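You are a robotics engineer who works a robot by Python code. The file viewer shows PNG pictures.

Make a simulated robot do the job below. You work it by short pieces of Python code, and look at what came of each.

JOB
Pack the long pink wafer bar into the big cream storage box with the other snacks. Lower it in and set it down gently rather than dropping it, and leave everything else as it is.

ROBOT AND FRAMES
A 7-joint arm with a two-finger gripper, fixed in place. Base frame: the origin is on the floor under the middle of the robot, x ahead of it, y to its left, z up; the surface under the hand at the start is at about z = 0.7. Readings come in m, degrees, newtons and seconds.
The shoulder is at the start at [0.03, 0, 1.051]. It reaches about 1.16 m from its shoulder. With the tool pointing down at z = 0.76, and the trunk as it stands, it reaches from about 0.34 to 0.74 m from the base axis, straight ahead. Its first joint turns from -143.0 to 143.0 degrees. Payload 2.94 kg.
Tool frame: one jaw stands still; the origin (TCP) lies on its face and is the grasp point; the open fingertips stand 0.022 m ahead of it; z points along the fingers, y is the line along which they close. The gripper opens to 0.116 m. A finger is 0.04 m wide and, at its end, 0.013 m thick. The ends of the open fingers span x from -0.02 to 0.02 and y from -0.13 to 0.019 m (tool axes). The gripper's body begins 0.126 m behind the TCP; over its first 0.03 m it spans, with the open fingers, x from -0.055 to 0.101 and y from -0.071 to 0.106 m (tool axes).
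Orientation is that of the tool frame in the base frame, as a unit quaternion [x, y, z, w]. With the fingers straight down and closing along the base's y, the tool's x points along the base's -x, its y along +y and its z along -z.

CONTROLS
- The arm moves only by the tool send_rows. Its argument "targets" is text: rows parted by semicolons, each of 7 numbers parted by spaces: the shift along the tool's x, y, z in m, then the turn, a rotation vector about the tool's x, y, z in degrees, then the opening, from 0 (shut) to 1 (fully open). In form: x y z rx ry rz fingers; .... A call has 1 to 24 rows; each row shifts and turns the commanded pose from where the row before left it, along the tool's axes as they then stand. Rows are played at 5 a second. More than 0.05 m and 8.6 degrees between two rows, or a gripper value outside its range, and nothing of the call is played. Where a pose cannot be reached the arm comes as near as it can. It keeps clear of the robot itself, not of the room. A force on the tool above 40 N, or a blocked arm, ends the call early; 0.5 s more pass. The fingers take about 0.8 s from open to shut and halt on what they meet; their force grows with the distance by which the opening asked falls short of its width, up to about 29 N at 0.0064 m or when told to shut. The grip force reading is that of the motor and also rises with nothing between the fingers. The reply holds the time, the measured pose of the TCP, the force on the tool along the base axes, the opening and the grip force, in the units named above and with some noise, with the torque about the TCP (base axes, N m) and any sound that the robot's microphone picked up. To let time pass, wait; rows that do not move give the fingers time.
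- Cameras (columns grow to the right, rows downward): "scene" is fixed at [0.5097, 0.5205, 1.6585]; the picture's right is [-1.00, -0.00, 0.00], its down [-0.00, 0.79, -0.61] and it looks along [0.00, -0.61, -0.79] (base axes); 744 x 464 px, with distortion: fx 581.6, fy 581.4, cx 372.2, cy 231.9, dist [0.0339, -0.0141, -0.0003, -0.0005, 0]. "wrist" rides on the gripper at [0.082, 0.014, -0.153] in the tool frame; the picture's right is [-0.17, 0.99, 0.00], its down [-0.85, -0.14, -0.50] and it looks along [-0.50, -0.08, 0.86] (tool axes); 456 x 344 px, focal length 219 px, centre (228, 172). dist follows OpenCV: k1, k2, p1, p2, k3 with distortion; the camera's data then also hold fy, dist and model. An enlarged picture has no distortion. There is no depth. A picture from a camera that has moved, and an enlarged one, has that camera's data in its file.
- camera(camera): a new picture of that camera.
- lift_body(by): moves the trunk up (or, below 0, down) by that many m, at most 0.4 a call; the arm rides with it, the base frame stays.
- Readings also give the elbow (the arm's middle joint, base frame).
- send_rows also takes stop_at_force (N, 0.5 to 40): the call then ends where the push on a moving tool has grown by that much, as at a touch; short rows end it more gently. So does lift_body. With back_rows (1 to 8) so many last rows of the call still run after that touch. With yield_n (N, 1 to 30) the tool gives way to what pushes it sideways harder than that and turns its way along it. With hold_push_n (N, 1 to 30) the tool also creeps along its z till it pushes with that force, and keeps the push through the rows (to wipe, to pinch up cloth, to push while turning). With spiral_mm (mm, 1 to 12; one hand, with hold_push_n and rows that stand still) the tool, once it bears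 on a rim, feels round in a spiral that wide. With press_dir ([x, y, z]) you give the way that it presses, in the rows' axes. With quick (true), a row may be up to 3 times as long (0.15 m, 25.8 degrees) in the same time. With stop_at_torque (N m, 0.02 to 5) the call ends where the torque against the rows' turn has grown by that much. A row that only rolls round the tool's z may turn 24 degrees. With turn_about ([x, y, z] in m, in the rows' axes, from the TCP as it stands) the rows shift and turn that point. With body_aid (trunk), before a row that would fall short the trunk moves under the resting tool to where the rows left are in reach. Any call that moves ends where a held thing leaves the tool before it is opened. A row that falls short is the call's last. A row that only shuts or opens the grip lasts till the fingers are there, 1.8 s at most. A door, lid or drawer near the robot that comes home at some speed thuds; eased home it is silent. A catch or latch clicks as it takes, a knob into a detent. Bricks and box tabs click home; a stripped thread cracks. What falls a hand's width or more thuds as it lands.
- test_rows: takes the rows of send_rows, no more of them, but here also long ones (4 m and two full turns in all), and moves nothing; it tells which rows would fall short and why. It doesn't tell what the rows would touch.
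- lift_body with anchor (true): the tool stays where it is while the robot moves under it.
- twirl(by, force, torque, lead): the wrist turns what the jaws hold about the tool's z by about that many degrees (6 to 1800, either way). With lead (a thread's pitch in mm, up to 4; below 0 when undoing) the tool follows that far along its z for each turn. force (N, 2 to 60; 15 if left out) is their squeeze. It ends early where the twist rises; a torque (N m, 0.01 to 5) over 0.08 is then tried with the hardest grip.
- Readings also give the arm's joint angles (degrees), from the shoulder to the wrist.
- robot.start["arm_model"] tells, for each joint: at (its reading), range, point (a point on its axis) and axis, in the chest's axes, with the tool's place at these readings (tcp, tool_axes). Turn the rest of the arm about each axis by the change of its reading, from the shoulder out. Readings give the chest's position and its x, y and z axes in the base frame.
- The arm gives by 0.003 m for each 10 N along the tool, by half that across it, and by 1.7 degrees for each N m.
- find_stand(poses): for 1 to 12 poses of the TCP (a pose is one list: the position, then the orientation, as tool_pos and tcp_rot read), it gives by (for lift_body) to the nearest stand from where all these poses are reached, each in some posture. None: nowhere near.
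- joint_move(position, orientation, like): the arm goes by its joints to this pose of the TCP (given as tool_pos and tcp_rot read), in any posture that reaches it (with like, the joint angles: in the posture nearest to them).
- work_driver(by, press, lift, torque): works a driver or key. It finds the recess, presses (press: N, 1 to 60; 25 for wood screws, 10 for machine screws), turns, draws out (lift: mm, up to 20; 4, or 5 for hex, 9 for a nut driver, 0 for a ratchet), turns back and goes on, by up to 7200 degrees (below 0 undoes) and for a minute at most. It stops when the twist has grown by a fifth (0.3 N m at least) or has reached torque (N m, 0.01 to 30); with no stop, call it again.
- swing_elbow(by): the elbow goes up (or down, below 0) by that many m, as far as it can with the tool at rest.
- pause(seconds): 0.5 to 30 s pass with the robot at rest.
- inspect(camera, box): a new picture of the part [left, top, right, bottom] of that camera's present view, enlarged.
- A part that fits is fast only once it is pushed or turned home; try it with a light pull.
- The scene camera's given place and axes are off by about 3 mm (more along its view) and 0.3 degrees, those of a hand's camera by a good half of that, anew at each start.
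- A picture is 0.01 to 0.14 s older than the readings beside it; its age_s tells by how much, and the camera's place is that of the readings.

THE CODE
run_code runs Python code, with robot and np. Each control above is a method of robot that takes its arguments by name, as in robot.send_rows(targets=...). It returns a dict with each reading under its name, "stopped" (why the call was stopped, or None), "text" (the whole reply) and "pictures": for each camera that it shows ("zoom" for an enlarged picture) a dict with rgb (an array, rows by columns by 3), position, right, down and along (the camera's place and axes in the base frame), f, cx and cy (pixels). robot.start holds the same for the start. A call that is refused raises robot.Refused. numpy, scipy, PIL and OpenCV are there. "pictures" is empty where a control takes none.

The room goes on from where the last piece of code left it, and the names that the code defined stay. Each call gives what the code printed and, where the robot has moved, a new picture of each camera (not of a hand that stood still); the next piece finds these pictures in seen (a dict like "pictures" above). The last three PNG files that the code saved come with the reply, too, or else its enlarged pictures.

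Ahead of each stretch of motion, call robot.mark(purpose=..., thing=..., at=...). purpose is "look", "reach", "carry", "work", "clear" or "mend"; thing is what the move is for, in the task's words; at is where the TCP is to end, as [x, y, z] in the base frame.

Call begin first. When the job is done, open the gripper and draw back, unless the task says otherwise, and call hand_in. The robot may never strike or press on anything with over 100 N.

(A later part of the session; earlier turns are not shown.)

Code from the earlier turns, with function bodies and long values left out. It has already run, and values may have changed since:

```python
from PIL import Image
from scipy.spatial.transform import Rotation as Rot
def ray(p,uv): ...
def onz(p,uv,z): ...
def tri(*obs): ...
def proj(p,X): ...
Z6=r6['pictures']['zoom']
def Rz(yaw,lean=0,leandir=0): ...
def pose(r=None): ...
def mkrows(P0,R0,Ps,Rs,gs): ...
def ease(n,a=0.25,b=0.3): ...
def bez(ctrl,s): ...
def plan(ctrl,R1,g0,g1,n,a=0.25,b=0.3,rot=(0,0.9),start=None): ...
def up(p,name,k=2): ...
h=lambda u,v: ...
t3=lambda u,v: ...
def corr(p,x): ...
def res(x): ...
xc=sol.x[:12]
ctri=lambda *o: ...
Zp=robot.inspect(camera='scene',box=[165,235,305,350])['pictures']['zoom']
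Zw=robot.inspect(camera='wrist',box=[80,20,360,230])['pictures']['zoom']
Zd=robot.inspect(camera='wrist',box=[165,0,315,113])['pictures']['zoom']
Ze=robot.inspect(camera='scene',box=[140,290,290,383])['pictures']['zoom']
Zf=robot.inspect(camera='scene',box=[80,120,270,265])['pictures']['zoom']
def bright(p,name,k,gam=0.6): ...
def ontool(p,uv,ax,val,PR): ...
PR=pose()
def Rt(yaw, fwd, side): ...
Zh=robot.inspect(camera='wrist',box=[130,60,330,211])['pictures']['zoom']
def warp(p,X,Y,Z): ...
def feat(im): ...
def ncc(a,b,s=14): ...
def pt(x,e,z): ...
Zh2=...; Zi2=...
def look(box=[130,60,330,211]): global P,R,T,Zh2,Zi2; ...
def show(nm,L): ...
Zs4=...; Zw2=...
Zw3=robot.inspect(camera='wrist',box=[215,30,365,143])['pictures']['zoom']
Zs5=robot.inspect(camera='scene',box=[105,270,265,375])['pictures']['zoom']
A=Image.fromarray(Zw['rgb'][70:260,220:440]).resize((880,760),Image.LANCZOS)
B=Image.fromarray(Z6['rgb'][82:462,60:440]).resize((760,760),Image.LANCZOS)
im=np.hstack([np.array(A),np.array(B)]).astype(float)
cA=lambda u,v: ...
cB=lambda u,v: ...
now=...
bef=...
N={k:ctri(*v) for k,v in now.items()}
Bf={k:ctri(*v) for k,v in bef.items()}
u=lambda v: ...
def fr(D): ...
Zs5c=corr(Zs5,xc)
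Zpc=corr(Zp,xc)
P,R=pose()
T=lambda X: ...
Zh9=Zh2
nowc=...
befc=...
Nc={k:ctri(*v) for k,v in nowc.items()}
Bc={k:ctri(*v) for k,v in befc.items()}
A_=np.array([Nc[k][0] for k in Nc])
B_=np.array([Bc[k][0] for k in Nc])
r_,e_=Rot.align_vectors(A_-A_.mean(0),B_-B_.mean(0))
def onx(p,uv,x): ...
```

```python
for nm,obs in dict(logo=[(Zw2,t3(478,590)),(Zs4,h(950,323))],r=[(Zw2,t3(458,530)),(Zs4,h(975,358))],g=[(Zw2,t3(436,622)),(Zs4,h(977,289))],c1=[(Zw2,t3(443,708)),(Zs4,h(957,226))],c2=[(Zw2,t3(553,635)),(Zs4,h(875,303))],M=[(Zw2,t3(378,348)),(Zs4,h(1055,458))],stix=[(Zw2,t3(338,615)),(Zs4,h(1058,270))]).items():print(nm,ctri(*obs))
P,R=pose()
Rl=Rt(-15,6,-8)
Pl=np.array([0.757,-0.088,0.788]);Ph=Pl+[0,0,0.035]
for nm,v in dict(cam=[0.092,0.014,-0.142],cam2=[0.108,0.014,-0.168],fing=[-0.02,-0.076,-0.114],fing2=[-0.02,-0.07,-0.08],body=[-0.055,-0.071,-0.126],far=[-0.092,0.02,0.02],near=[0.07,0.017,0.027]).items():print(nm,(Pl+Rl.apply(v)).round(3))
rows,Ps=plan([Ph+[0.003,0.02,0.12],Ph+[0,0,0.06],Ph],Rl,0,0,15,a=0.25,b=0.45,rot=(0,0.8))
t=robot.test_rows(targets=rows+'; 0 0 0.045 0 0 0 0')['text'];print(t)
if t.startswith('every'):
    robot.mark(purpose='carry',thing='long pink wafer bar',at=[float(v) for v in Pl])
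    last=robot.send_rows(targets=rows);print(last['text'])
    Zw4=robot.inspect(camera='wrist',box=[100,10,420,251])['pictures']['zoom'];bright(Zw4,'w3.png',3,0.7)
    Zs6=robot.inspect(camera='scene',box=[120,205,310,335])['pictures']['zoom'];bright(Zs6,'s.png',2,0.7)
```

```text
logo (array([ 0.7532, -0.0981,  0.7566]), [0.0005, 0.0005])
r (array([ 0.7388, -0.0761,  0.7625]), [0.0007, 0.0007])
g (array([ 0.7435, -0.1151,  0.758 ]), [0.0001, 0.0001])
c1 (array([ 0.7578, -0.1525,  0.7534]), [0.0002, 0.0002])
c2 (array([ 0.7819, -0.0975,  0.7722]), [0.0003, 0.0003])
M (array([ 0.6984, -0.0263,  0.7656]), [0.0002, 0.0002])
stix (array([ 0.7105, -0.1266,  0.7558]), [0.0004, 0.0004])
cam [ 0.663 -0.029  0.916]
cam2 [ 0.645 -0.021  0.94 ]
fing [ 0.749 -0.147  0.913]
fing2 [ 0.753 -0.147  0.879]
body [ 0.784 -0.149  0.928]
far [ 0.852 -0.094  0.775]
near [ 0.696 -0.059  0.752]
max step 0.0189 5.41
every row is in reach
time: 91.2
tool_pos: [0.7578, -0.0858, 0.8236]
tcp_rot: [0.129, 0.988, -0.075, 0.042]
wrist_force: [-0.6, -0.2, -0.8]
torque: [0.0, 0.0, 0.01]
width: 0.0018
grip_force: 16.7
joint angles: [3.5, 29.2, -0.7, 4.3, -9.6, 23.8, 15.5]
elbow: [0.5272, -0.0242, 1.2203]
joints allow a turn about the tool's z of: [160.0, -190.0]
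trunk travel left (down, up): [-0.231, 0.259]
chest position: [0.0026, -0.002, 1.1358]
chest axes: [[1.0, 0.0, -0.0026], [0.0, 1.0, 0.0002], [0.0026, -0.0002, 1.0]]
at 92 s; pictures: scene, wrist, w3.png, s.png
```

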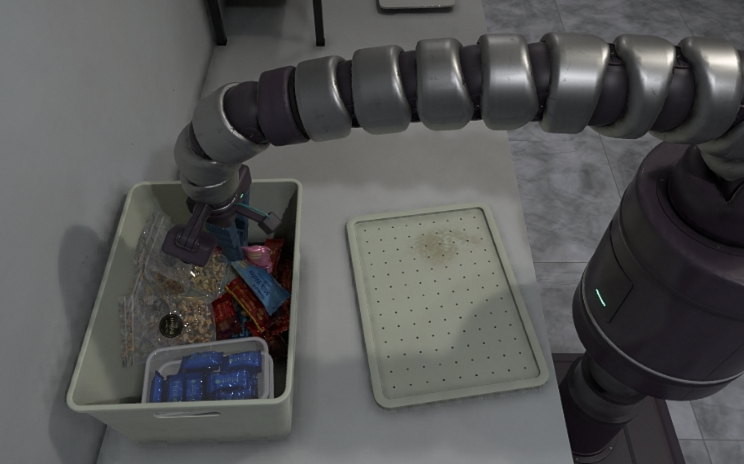

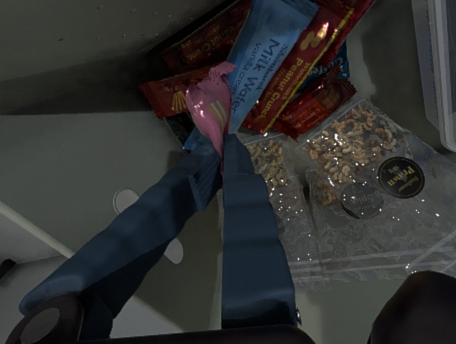

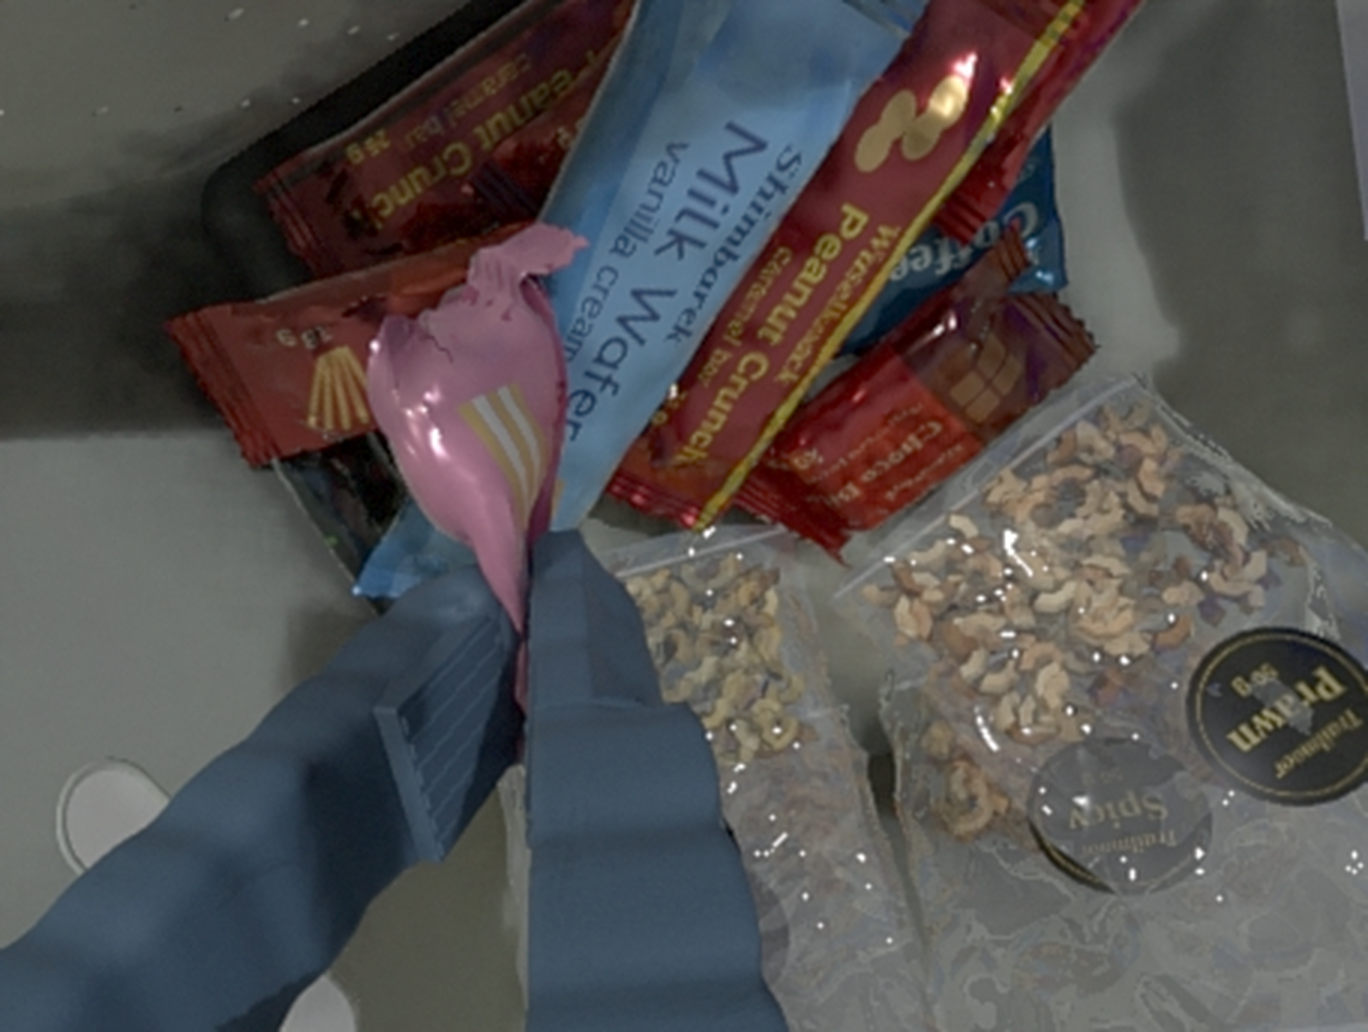

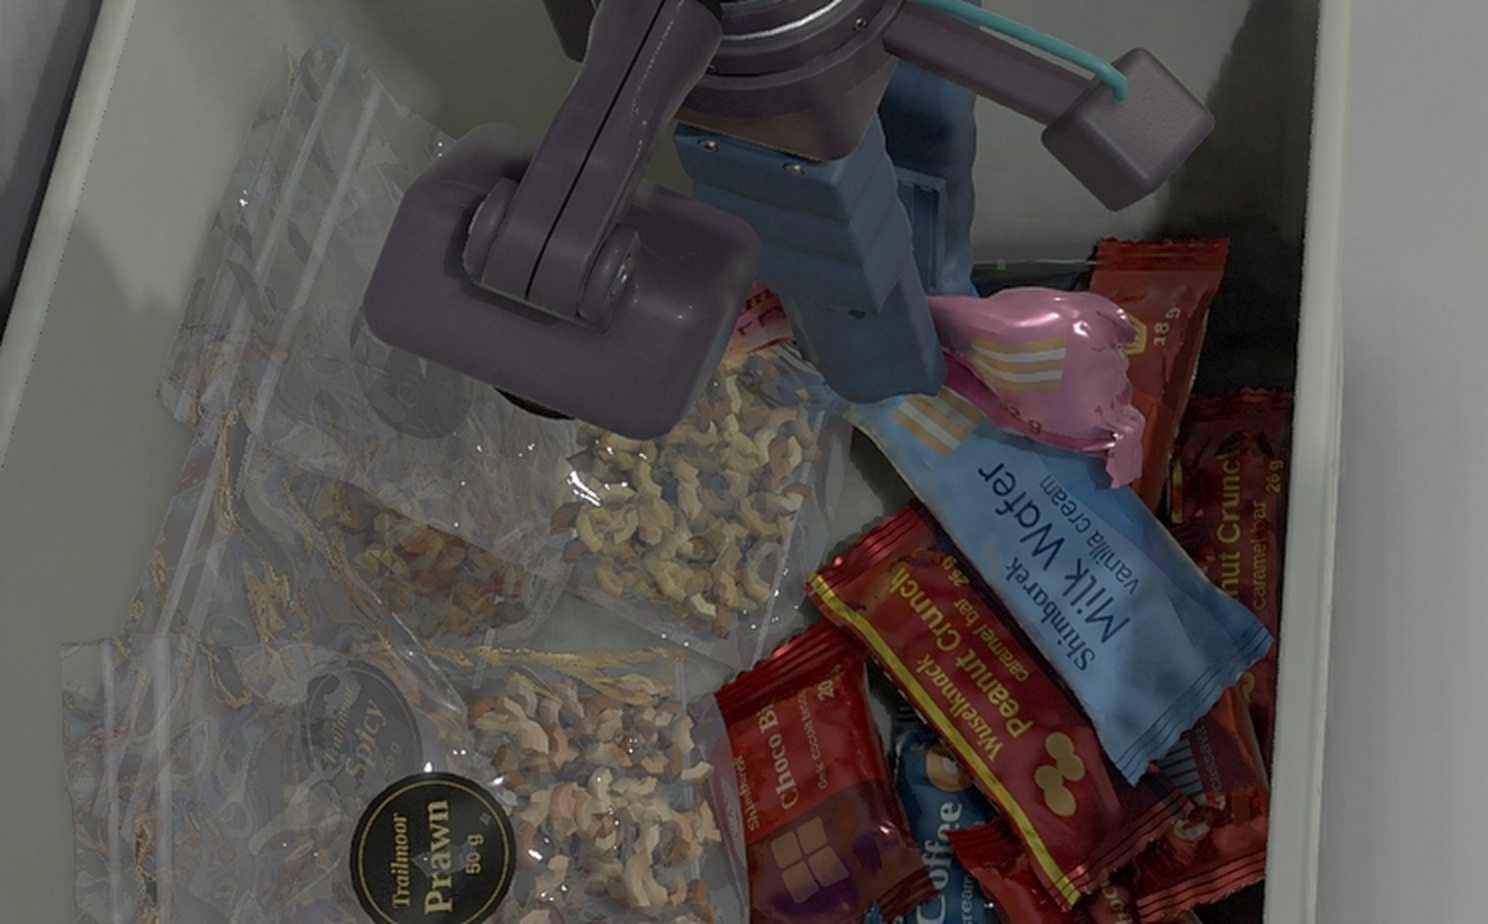

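```python
P,R=pose()
Pl=np.array([P[0],P[1],0.7865])
rows,Ps=plan([Pl],R,0,0,10,a=0.2,b=0.5,rot=(0,1))
robot.mark(purpose='carry',thing='long pink wafer bar',at=[float(v) for v in Pl])
last=robot.send_rows(targets=rows,stop_at_force=3);print(last['text'])
Zw5=robot.inspect(camera='wrist',box=[100,10,420,251])['pictures']['zoom'];bright(Zw5,'w3.png',3,0.7)
Zs7=robot.inspect(camera='scene',box=[120,205,310,335])['pictures']['zoom'];bright(Zs7,'s.png',2,0.7)
```

```text
max step 0.0057 0.0
time: 95.4
tool_pos: [0.7579, -0.0863, 0.7853]
tcp_rot: [0.128, 0.988, -0.075, 0.041]
wrist_force: [-0.5, 0.8, 0.1]
torque: [0.0, -0.01, 0.02]
width: 0.0018
grip_force: 16.3
joint angles: [3.6, 30.9, -0.8, 3.3, -9.8, 23.4, 15.9]
elbow: [0.5316, -0.0226, 1.1857]
joints allow a turn about the tool's z of: [160.0, -190.0]
trunk travel left (down, up): [-0.231, 0.259]
chest position: [0.0026, -0.0019, 1.1358]
chest axes: [[1.0, 0.0, -0.0026], [0.0, 1.0, 0.0002], [0.0026, -0.0002, 1.0]]
at 97 s; pictures: scene, wrist, w3.png, s.png
```

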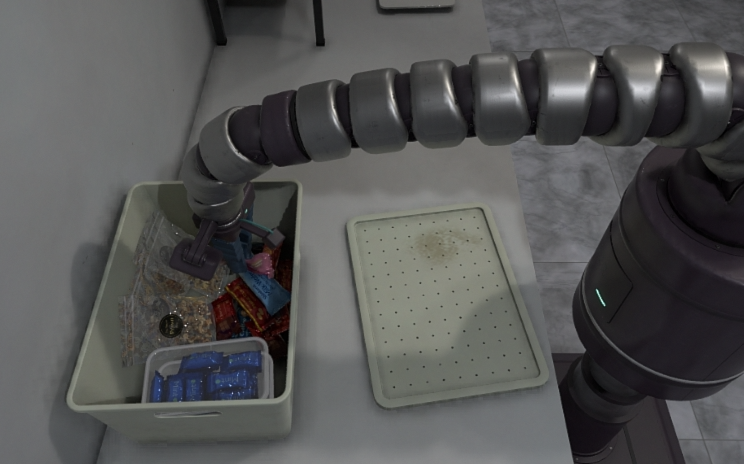

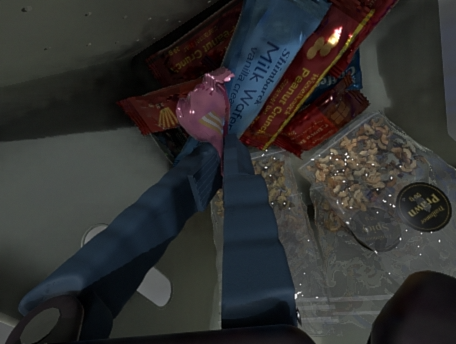

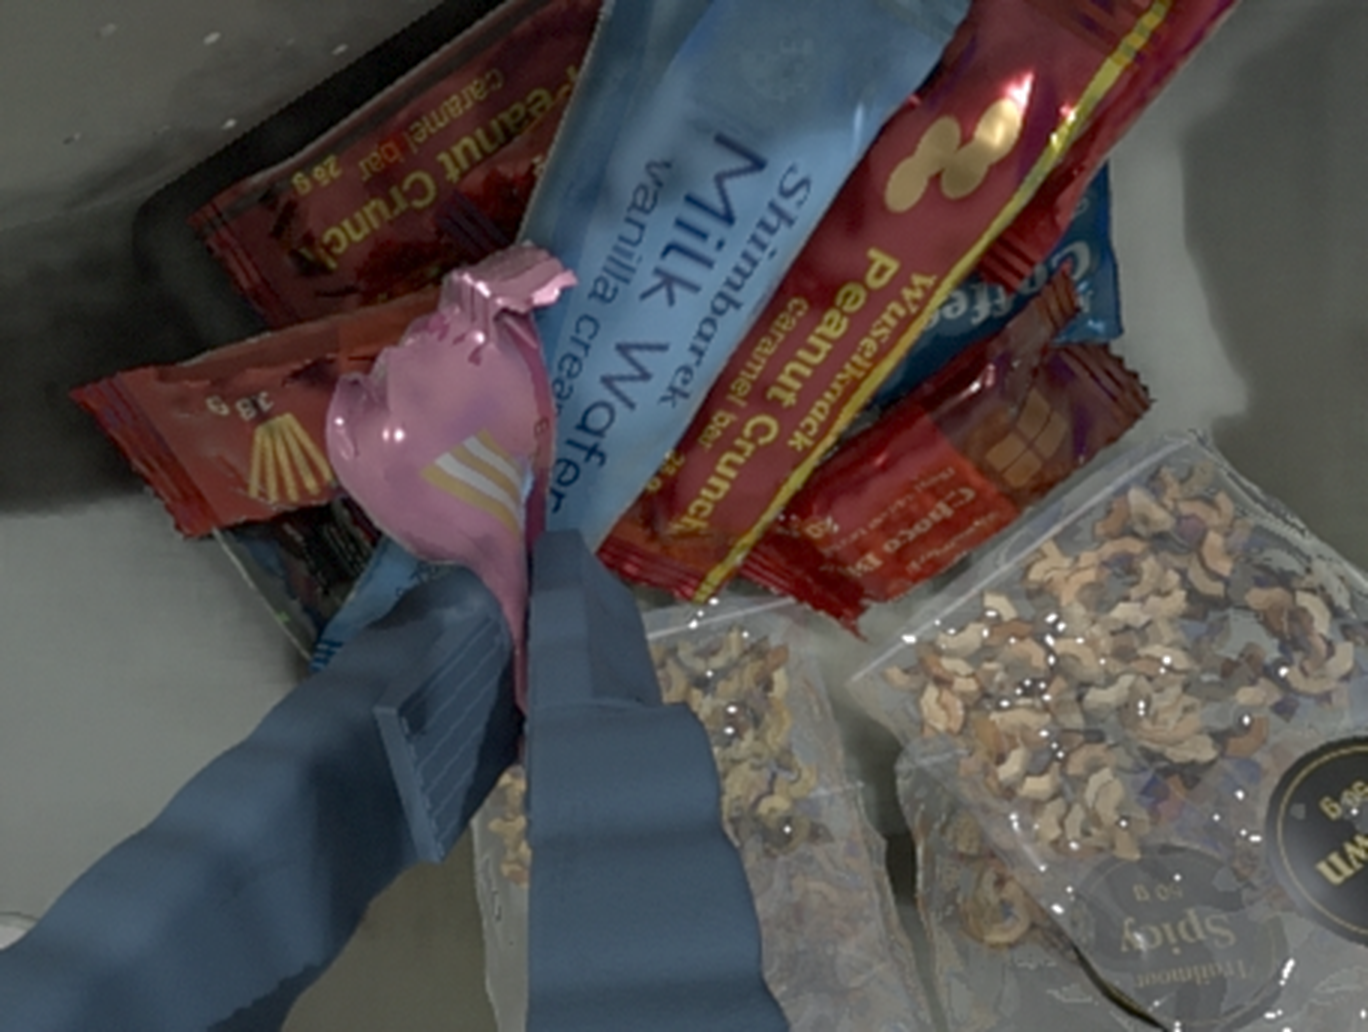

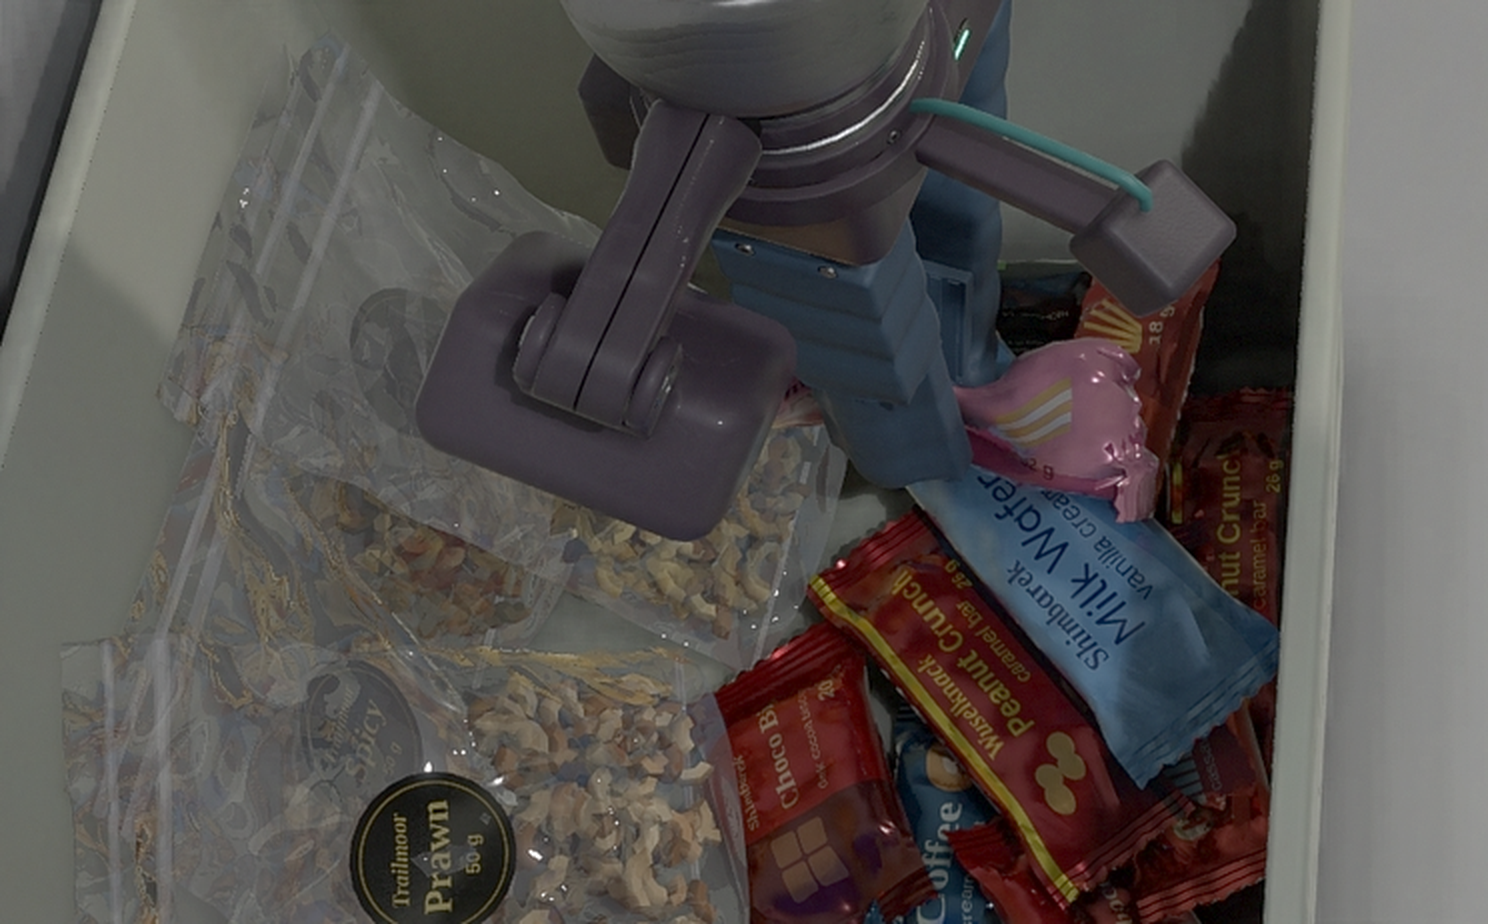

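```python
P,R=pose()
yv=R.apply([0,1,0]);yv[2]=0
Ps=[P,P+yv*0.001,P+yv*0.002,P+yv*0.004,P+yv*0.005+[0,0,0.001],P+yv*0.006+[0,0,0.002]]
gs=[0.11,0.16,0.21,0.26,0.31,0.31]
for dz,dy in [(0.006,0.007),(0.014,0.008),(0.026,0.009),(0.042,0.011),(0.06,0.016),(0.075,0.024),(0.083,0.03)]:
    Ps.append(P+yv*dy+[0,0,dz]);gs.append(0.31)
rows=mkrows(P,R,Ps,[R]*len(Ps),gs);g=0.31
robot.mark(purpose='clear',thing='long pink wafer bar',at=[float(v) for v in Ps[-1]])
last=robot.send_rows(targets=rows);print(last['text'])
Zw6=robot.inspect(camera='wrist',box=[80,10,400,251])['pictures']['zoom'];bright(Zw6,'w3.png',3,0.7)
Zs8=robot.inspect(camera='scene',box=[110,215,320,365])['pictures']['zoom'];bright(Zs8,'s.png',2,0.7)
```

```text
time: 100.6
tool_pos: [0.7642, -0.0581, 0.8701]
tcp_rot: [0.129, 0.988, -0.077, 0.043]
wrist_force: [0.2, 0.6, -0.4]
torque: [-0.03, 0.03, -0.01]
width: 0.0361
grip_force: 0.1
joint angles: [-0.4, 28.0, 0.3, 3.7, -9.5, 25.7, 16.4]
elbow: [0.5249, -0.0011, 1.2492]
joints allow a turn about the tool's z of: [160.0, -190.0]
trunk travel left (down, up): [-0.231, 0.259]
chest position: [0.0025, 0.0004, 1.1342]
chest axes: [[1.0, 0.0, -0.0026], [0.0, 1.0, 0.0], [0.0026, 0.0, 1.0]]
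at 102 s; pictures: scene, wrist, w3.png, s.png
```

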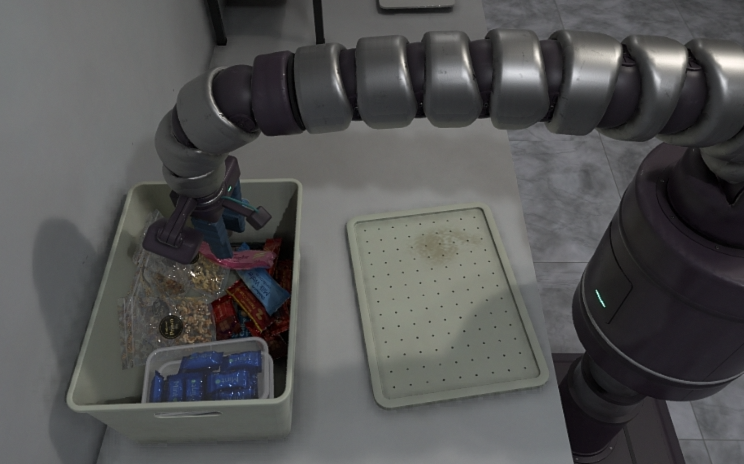

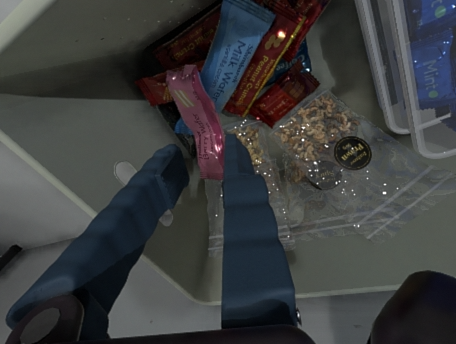

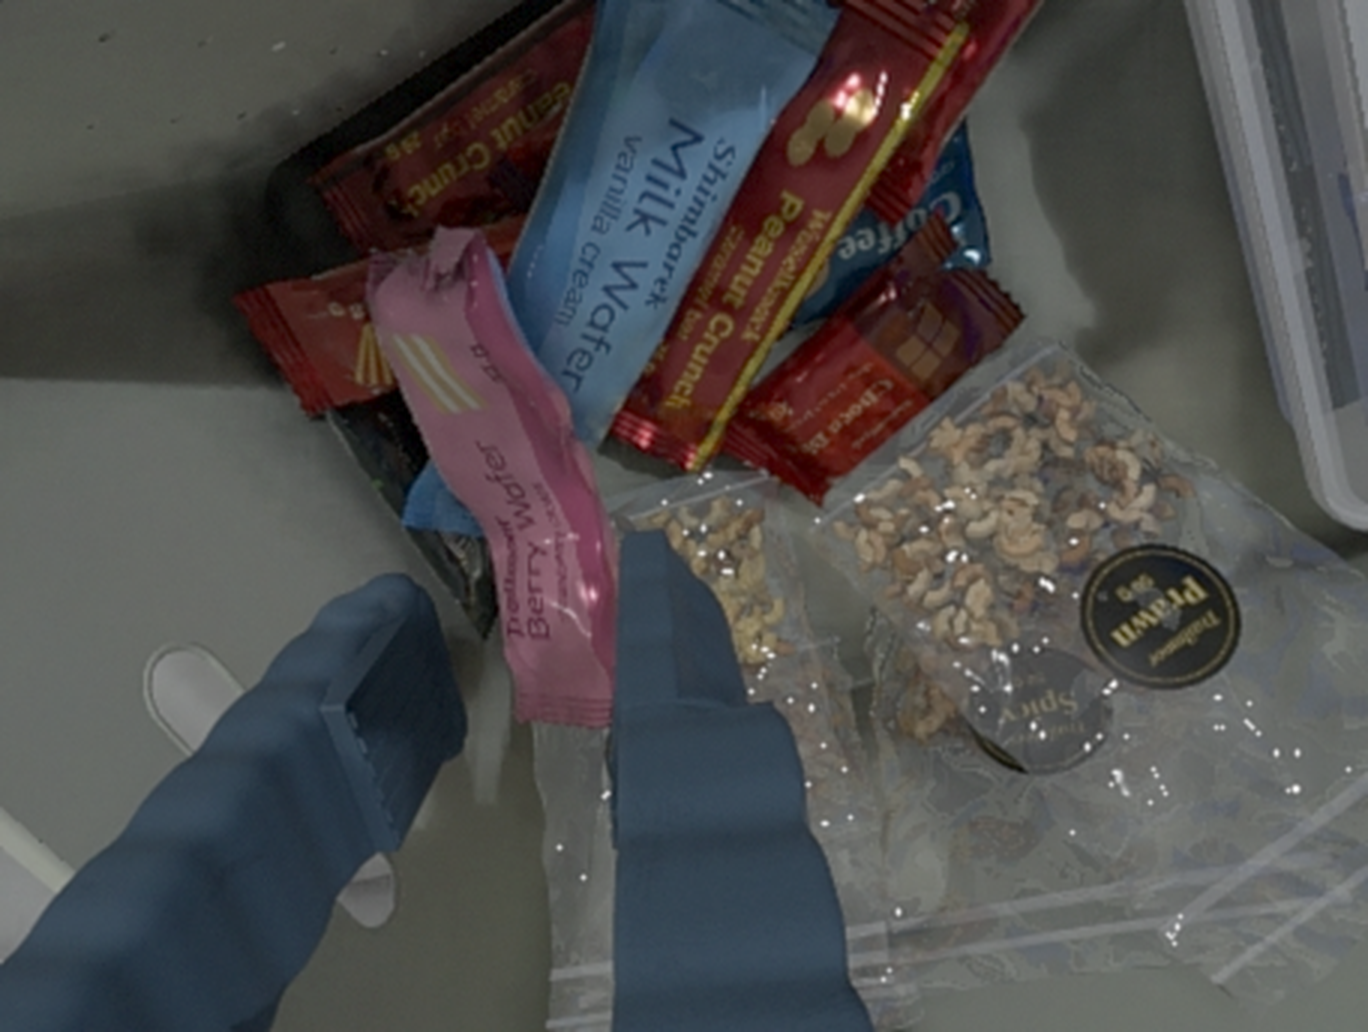

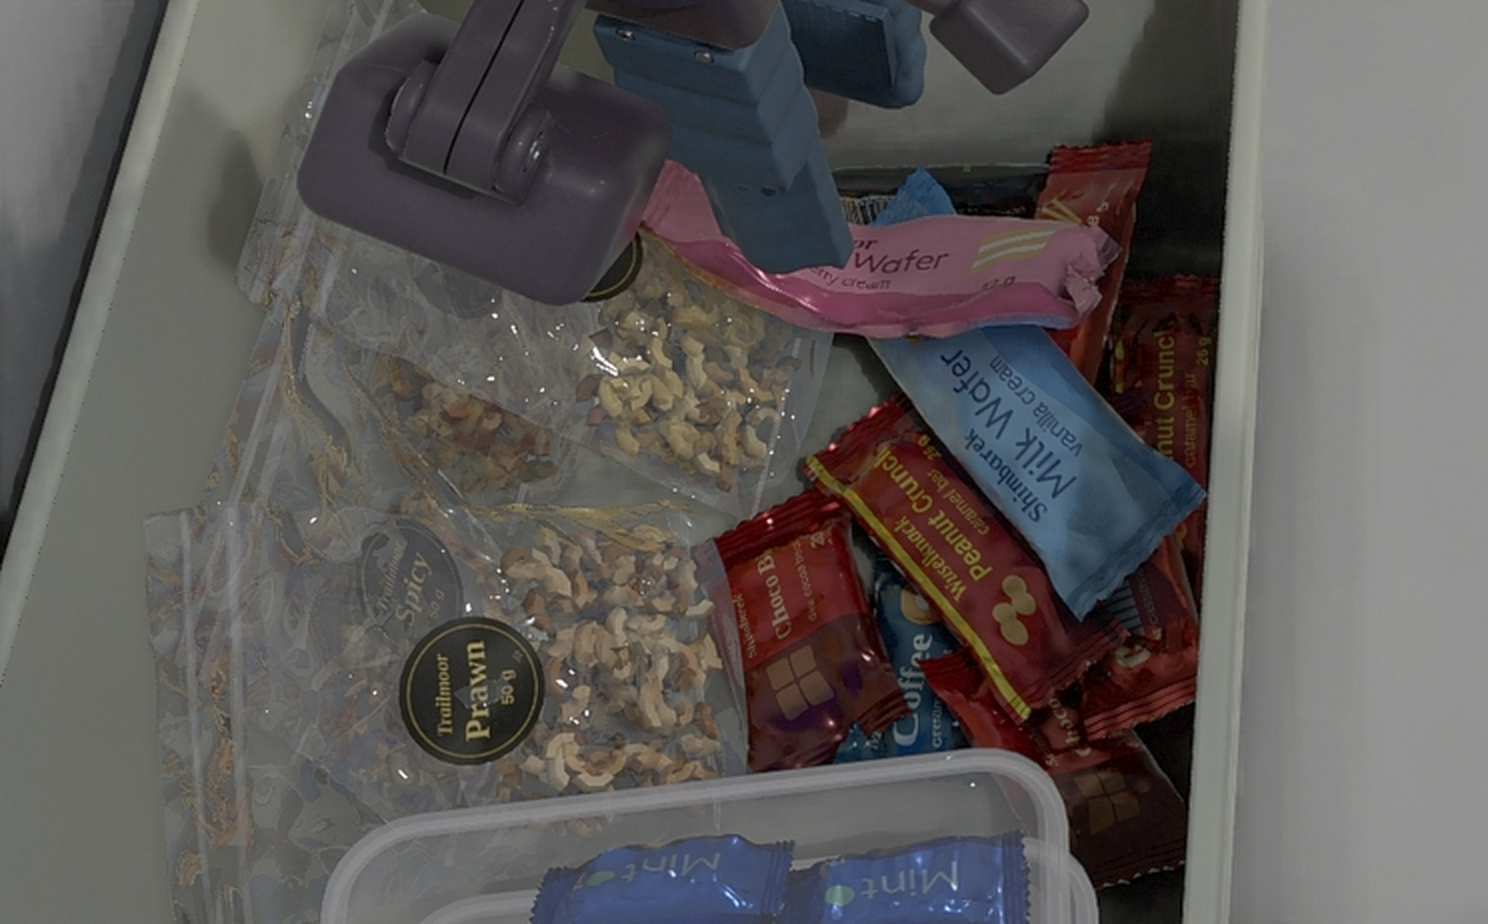

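```python
Zc3=robot.inspect(camera='wrist',box=[235,52,345,135])['pictures']['zoom'];bright(Zc3,'a.png',3,0.6)
Zc4=robot.inspect(camera='scene',box=[185,280,285,350])['pictures']['zoom'];bright(Zc4,'b.png',2,0.6)
mb=dict(r=[(Zw,t3(457,548)),(Zp,h(845,293))],M=[(Zw,t3(343,362)),(Zp,h(1043,452))],S=[(Zw,t3(390,340)),(Zp,h(988,498))],v=[(Zw,t3(336,388)),(Zp,h(1043,418))],m=[(Zw,t3(398,520)),(Zp,h(930,302))],c=[(Zw,t3(375,210)),(Zp,h(1053,642))])
mn=dict(r=[(Zw6,t3(585,393)),(Zs8,h(940,358))],M=[(Zw6,t3(671,121)),(Zs8,h(1074,480))],S=[(Zw6,t3(724,150)),(Zs8,h(1036,511))],v=[(Zw6,t3(632,142)),(Zs8,h(1072,458))],m=[(Zw6,t3(566,318)),(Zs8,h(996,365))],c=[(Zw6,t3(840,12)),(Zs8,h(1082,620))])
def fit(n,b):
    Nn={k:ctri(*v) for k,v in n.items()};Bb={k:ctri(*v) for k,v in b.items()}
    for k in Nn:print(k,Nn[k],Bb[k])
    A_=np.array([Nn[k][0] for k in Nn]);B_=np.array([Bb[k][0] for k in Nn])
    r_,e_=Rot.align_vectors(A_-A_.mean(0),B_-B_.mean(0));print(np.degrees(r_.as_rotvec()).round(1),np.degrees(r_.magnitude()).round(1),round(e_,4),(A_.mean(0)-B_.mean(0)).round(4))
fit(mn,mb)
```

```text
r (array([ 0.7429, -0.0782,  0.7543]), [0.0009, 0.0009]) (array([ 0.7397, -0.0765,  0.7625]), [0.0001, 0.0001])
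M (array([ 0.6934, -0.0282,  0.7665]), [0.0009, 0.0009]) (array([ 0.6894, -0.0311,  0.7663]), [0.0007, 0.0007])
S (array([ 0.7039, -0.0198,  0.7629]), [0.0009, 0.0009]) (array([ 0.7002, -0.0193,  0.7664]), [0.0005, 0.0005])
v (array([ 0.6947, -0.0383,  0.7628]), [0.0019, 0.0019]) (array([ 0.6898, -0.0386,  0.7688]), [0.0006, 0.0006])
m (array([ 0.7231, -0.0724,  0.7594]), [0.0005, 0.0005]) (array([ 0.7192, -0.0732,  0.7644]), [0.0005, 0.0005])
c (array([0.6893, 0.0119, 0.7554]), [0.0002, 0.0002]) (array([0.685 , 0.0102, 0.7538]), [0.0013, 0.0013])
[ 3.7  2.8 -1.3] 4.8 0.0057 [ 0.004   0.0006 -0.0035]
at 103 s; pictures: a.png, b.png
```

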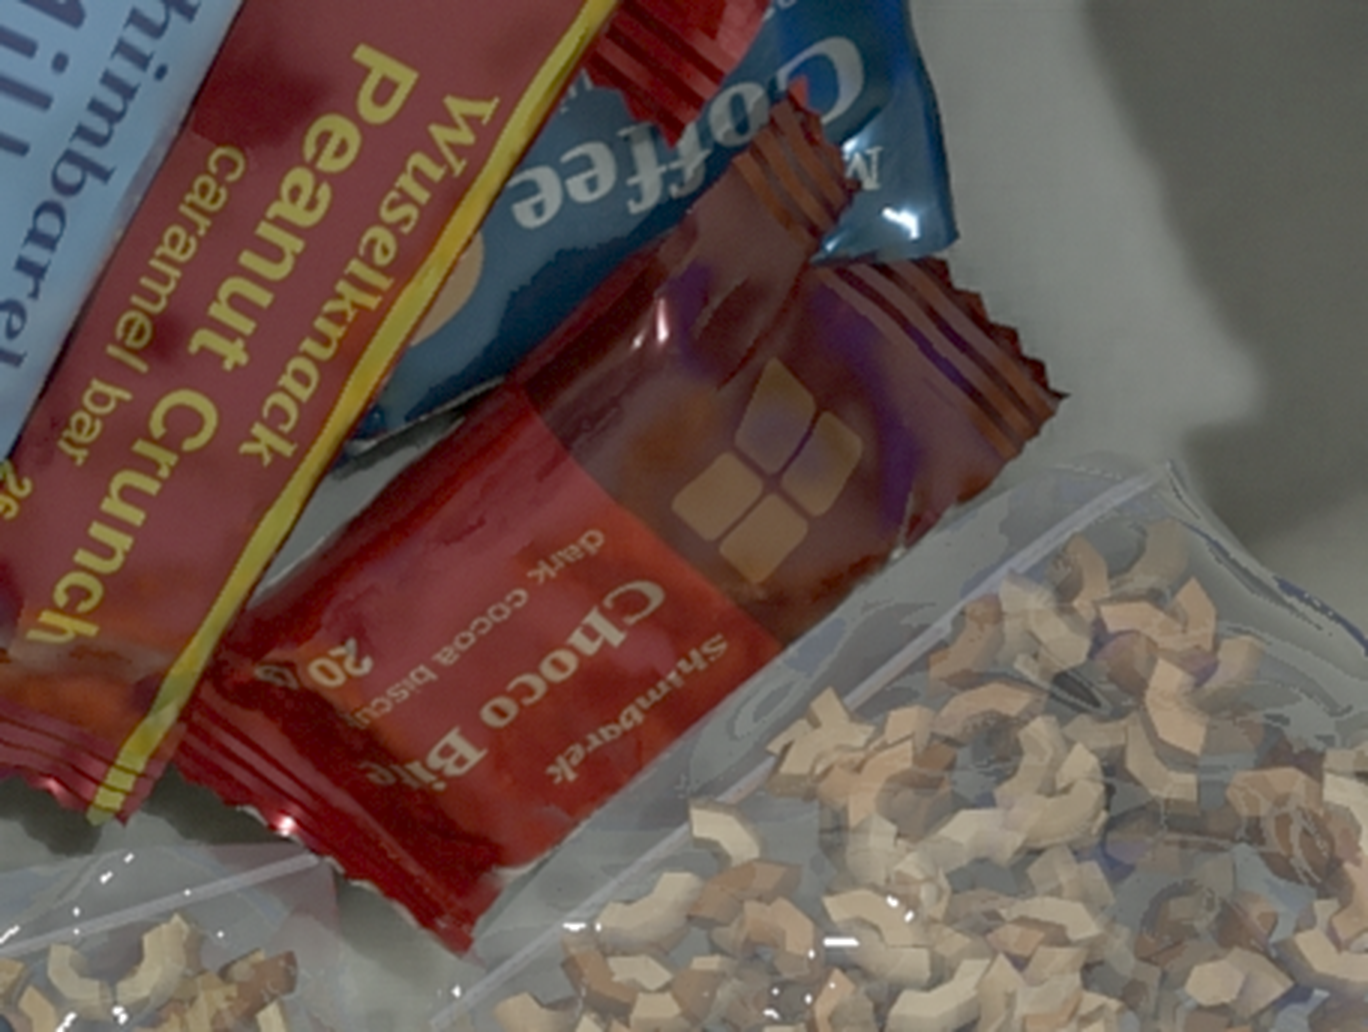

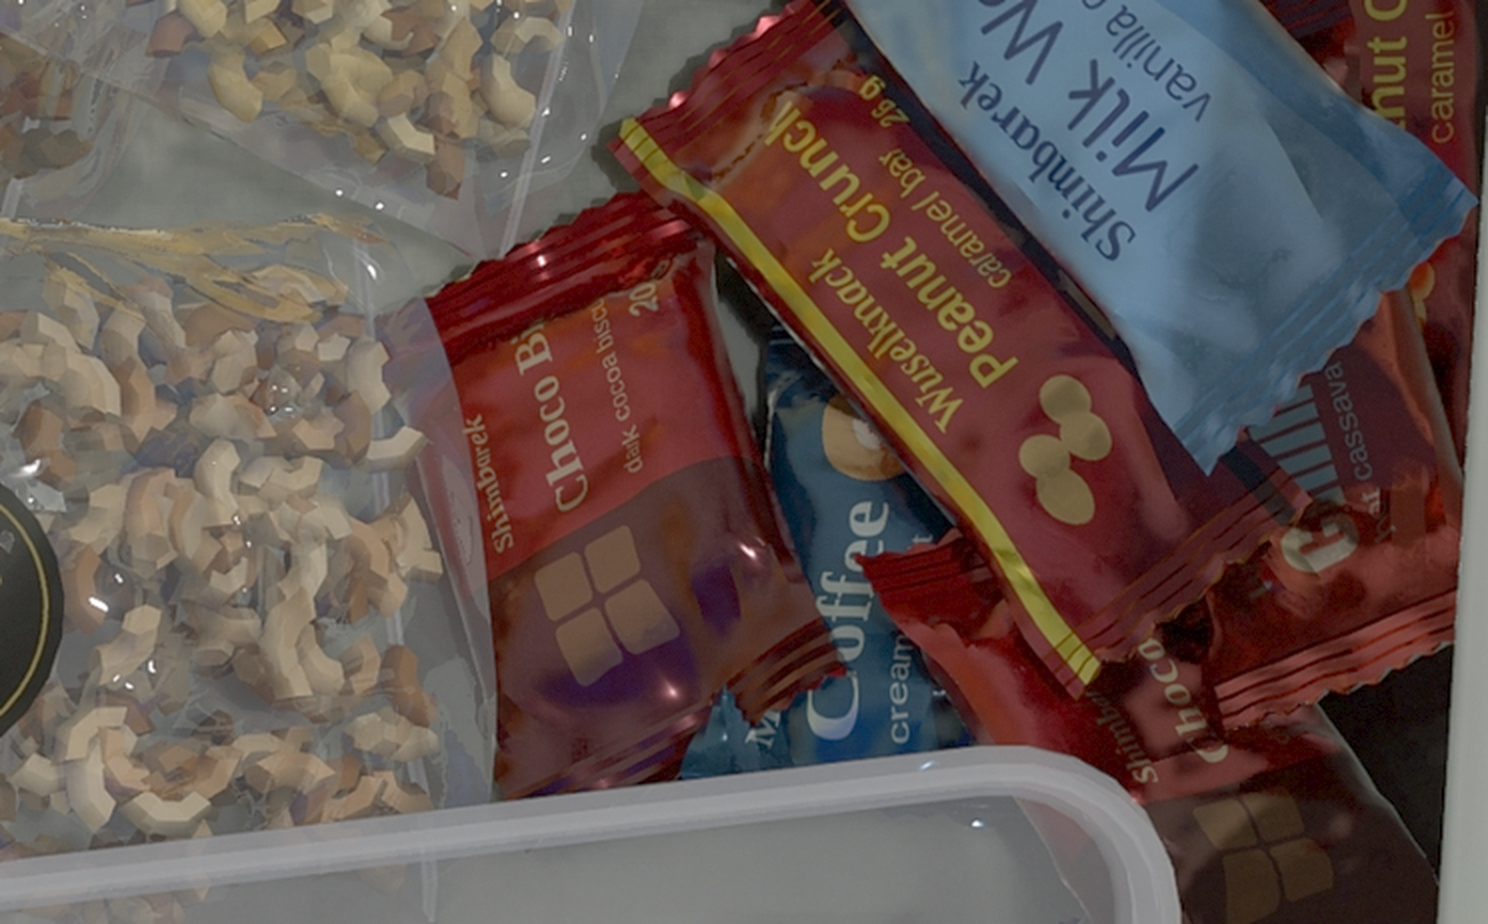

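```python
nowc=dict(logo=[(Zc3,t3(769,483)),(Zc4,h(598,606))],g20=[(Zc3,t3(342,665)),(Zc4,h(642,298))],C=[(Zc3,t3(645,602)),(Zc4,h(571,499))],S=[(Zc3,t3(714,646)),(Zc4,h(504,544))],d=[(Zc3,t3(594,541)),(Zc4,h(635,466))],k=[(Zc3,t3(562,772)),(Zc4,h(470,423))],B=[(Zc3,t3(459,760)),(Zc4,h(531,352))],
 c1=[(Zc3,t3(798,88)),(Zc4,h(852,667))],c2=[(Zc3,t3(1069,394)),(Zc4,h(497,815))],c3=[(Zc3,t3(470,958)),(Zc4,h(375,318))],
 bandL=[(Zc3,t3(515,380)),(Zc4,h(745,463))],bandR=[(Zc3,t3(776,643)),(Zc4,h(482,583))])
befc.update(c1=[(Zd,t3(286,614)),(Ze,h(1021,394)),(Zh,t3(338,285))],c2=[(Zd,t3(558,666)),(Ze,h(742,401)),(Zh,t3(477,588))],c3=[(Zw,t3(691,520)),(Ze,h(655,10))],
 bandL=[(Zd,t3(298,858)),(Ze,h(945,222)),(Zh,t3(148,432))],bandR=[(Zd,t3(520,876)),(Ze,h(728,228))])
fit(nowc,befc)
for nm,obs in dict(seam=[(Zc3,t3(1165,475)),(Zc4,h(430,918))],nut1=[(Zc3,t3(725,828)),(Zc4,h(398,450))],nut2=[(Zc3,t3(810,735)),(Zc4,h(415,548))],cheeseC=[(Zc3,t3(318,858)),(Zc4,h(505,255))],pc=[(Zc3,t3(97,822)),(Zc4,h(625,122))]).items():print(nm,ctri(*obs))
```

```text
logo (array([0.7787, 0.0126, 0.7192]), [0.0008, 0.0008]) (array([0.7675, 0.0077, 0.7447]), [0.0017, 0.0006, 0.0013])
g20 (array([ 0.7787, -0.033 ,  0.7245]), [0.0007, 0.0007]) (array([ 0.7677, -0.0338,  0.7366]), [0.0001, 0.0001])
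C (array([ 0.7842, -0.0021,  0.7229]), [0.001, 0.001]) (array([ 0.7728, -0.0081,  0.7451]), [0.0014, 0.0004, 0.0016])
S (array([0.7931, 0.0032, 0.7196]), [0.0008, 0.0008]) (array([ 0.7815, -0.0044,  0.7477]), [0.0013, 0.0002, 0.0011])
d (array([ 0.775 , -0.005 ,  0.7268]), [0.0009, 0.0009]) (array([ 0.7631, -0.0094,  0.7399]), [0.0013, 0.0004, 0.0014])
k (array([ 0.8006, -0.0154,  0.7201]), [0.0006, 0.0006]) (array([ 0.7882, -0.0219,  0.7469]), [0.0015, 0.0001, 0.0015])
B (array([ 0.7933, -0.0249,  0.7237]), [0.001, 0.001]) (array([ 0.7801, -0.0301,  0.7437]), [0.001, 0.0003, 0.0011])
c1 (array([0.7424, 0.0237, 0.7228]), [0.0014, 0.0014]) (array([0.7404, 0.0239, 0.726 ]), [0.0008, 0.0004, 0.0004])
c2 (array([0.7862, 0.042 , 0.7134]), [0.0019, 0.0019]) (array([0.7833, 0.0379, 0.7494]), [0.0013, 0.0003, 0.0011])
c3 (array([ 0.8164, -0.0309,  0.7229]), [0.0011, 0.0011]) (array([ 0.8111, -0.0394,  0.7543]), [0.0, 0.0])
bandL (array([ 0.7597, -0.0079,  0.722 ]), [0.0006, 0.0006]) (array([ 0.758 , -0.0105,  0.7293]), [0.0017, 0.0007, 0.001])
bandR (array([0.7951, 0.0092, 0.7195]), [0.0008, 0.0008]) (array([0.7902, 0.0065, 0.7552]), [0.0005, 0.0005])
[-15.   33.9   3.1] 37.2 0.0153 [ 0.0083  0.0044 -0.0218]
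seam (array([0.799 , 0.0511, 0.7025]), [0.0011, 0.0011])
nut1 (array([ 8.042e-01, -6.000e-04,  7.390e-01]), [0.0009, 0.0009])
nut2 (array([0.8017, 0.0097, 0.7302]), [0.0006, 0.0006])
cheeseC (array([ 0.801 , -0.0436,  0.7185]), [0.0007, 0.0007])
pc (array([ 0.7872, -0.0651,  0.7196]), [0.0008, 0.0008])
at 103 s; pictures: none, as the robot has not moved
```

```python
print([ontool(Zf,h(*uv),0,0.028,PR) for uv in [(325,565),(520,600),(640,500),(440,475)]],[ontool(Zf,h(*uv),0,-0.03,PR) for uv in [(200,300)]],[ontool(Zf,h(*uv),0,0.0,PR) for uv in [(245,290)]])
def Rw(yaw,fwd,side=0):
    return Rot.from_euler('x',side,degrees=True)*Rot.from_euler('y',-fwd,degrees=True)*Rot.from_euler('z',yaw,degrees=True)*Rot.from_quat([0,1,0,0])
P,R=pose()
for fwd in (6,7,8,9):
    Rc=Rw(-70,fwd);zc=Rc.apply([0,0,1])
    Pc=np.array([0.776,0.008,0.712])-0.022*zc;Ph=Pc-zc*0.05
    rows,Ps=plan([Ph+[0,-0.01,0.07],Ph],Rc,0.31,0.0,12,a=0.25,b=0.35,rot=(0,0.9))
    t=robot.test_rows(targets=rows+'; 0 0 0.053 0 0 0 0; 0.01 0.012 -0.004 0 0 0 0')['text'];print(fwd,t)
    if t.startswith('every'):break
for v in ([0.03,0.106,-0.126],[-0.035,0.106,-0.126],[-0.035,0.125,-0.17],[0.03,0.075,-0.126],[0.02,-0.074,-0.114]):print((Pc+Rc.apply(v)).round(3))
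```

```text
[array([ 0.028 ,  0.1052, -0.1603]), array([ 0.028 ,  0.0734, -0.1315]), array([ 0.028 ,  0.0474, -0.1474]), array([ 0.028 ,  0.0818, -0.1732])] [array([-0.03  ,  0.104 , -0.1753])] [array([ 0.    ,  0.1003, -0.2047])]
max step 0.0138 7.45
6 every row is in reach
[0.849 0.072 0.869]
[0.871 0.011 0.871]
[0.885 0.018 0.916]
[0.82  0.062 0.865]
[0.686 0.001 0.839]
at 103 s; pictures: scene, wrist
```

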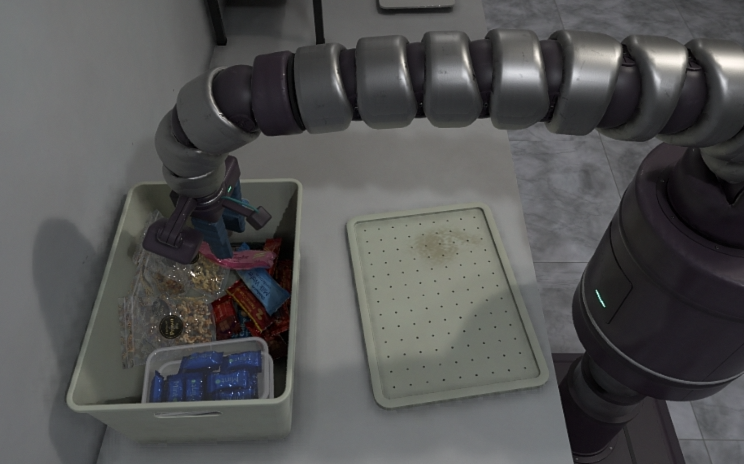

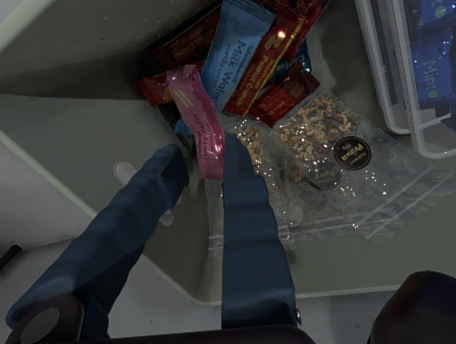

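```python
g=0.03
rows,Ps=plan([Ph+[0,-0.01,0.07],Ph],Rc,0.31,g,12,a=0.25,b=0.35,rot=(0,0.9))
rows='; '.join(' '.join(r.split()[:6]+['%.3f'%(0.31 if i<2 else g)]) for i,r in enumerate(rows.split(';')))
robot.mark(purpose='mend',thing='other snacks (tipped biscuit pack)',at=[float(v) for v in Pc])
last=robot.send_rows(targets=rows);print(last['text'])
def look2():
    global Zh2,Zi2,P,R
    P,R=pose();tip=P+R.apply([0,0,0.022]);print('tip',tip.round(4))
    Zh2=robot.inspect(camera='wrist',box=[100,50,400,276])['pictures']['zoom'];bright(Zh2,'h.png',3,0.65)
    Zi2=robot.inspect(camera='scene',box=[105,255,305,380])['pictures']['zoom'];bright(Zi2,'i.png',2,0.65)
look2()
```

```text
max step 0.0138 7.45
time: 105.3
tool_pos: [0.7699, 0.0092, 0.7838]
tcp_rot: [0.572, 0.819, 0.031, 0.042]
wrist_force: [0.3, 0.3, 0.1]
torque: [0.01, 0.01, -0.01]
width: 0.0039
grip_force: 0.0
joint angles: [-12.5, 31.1, 8.2, 2.8, 1.6, 23.1, 65.6]
elbow: [0.5286, 0.0202, 1.1818]
joints allow a turn about the tool's z of: [110.0, -250.0]
trunk travel left (down, up): [-0.231, 0.259]
chest position: [0.0025, 0.0006, 1.1343]
chest axes: [[1.0, 0.0, -0.0026], [0.0, 1.0, -0.0001], [0.0026, 0.0001, 1.0]]
tip [0.7722 0.0093 0.7619]
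at 105 s; pictures: scene, wrist, h.png, i.png
```

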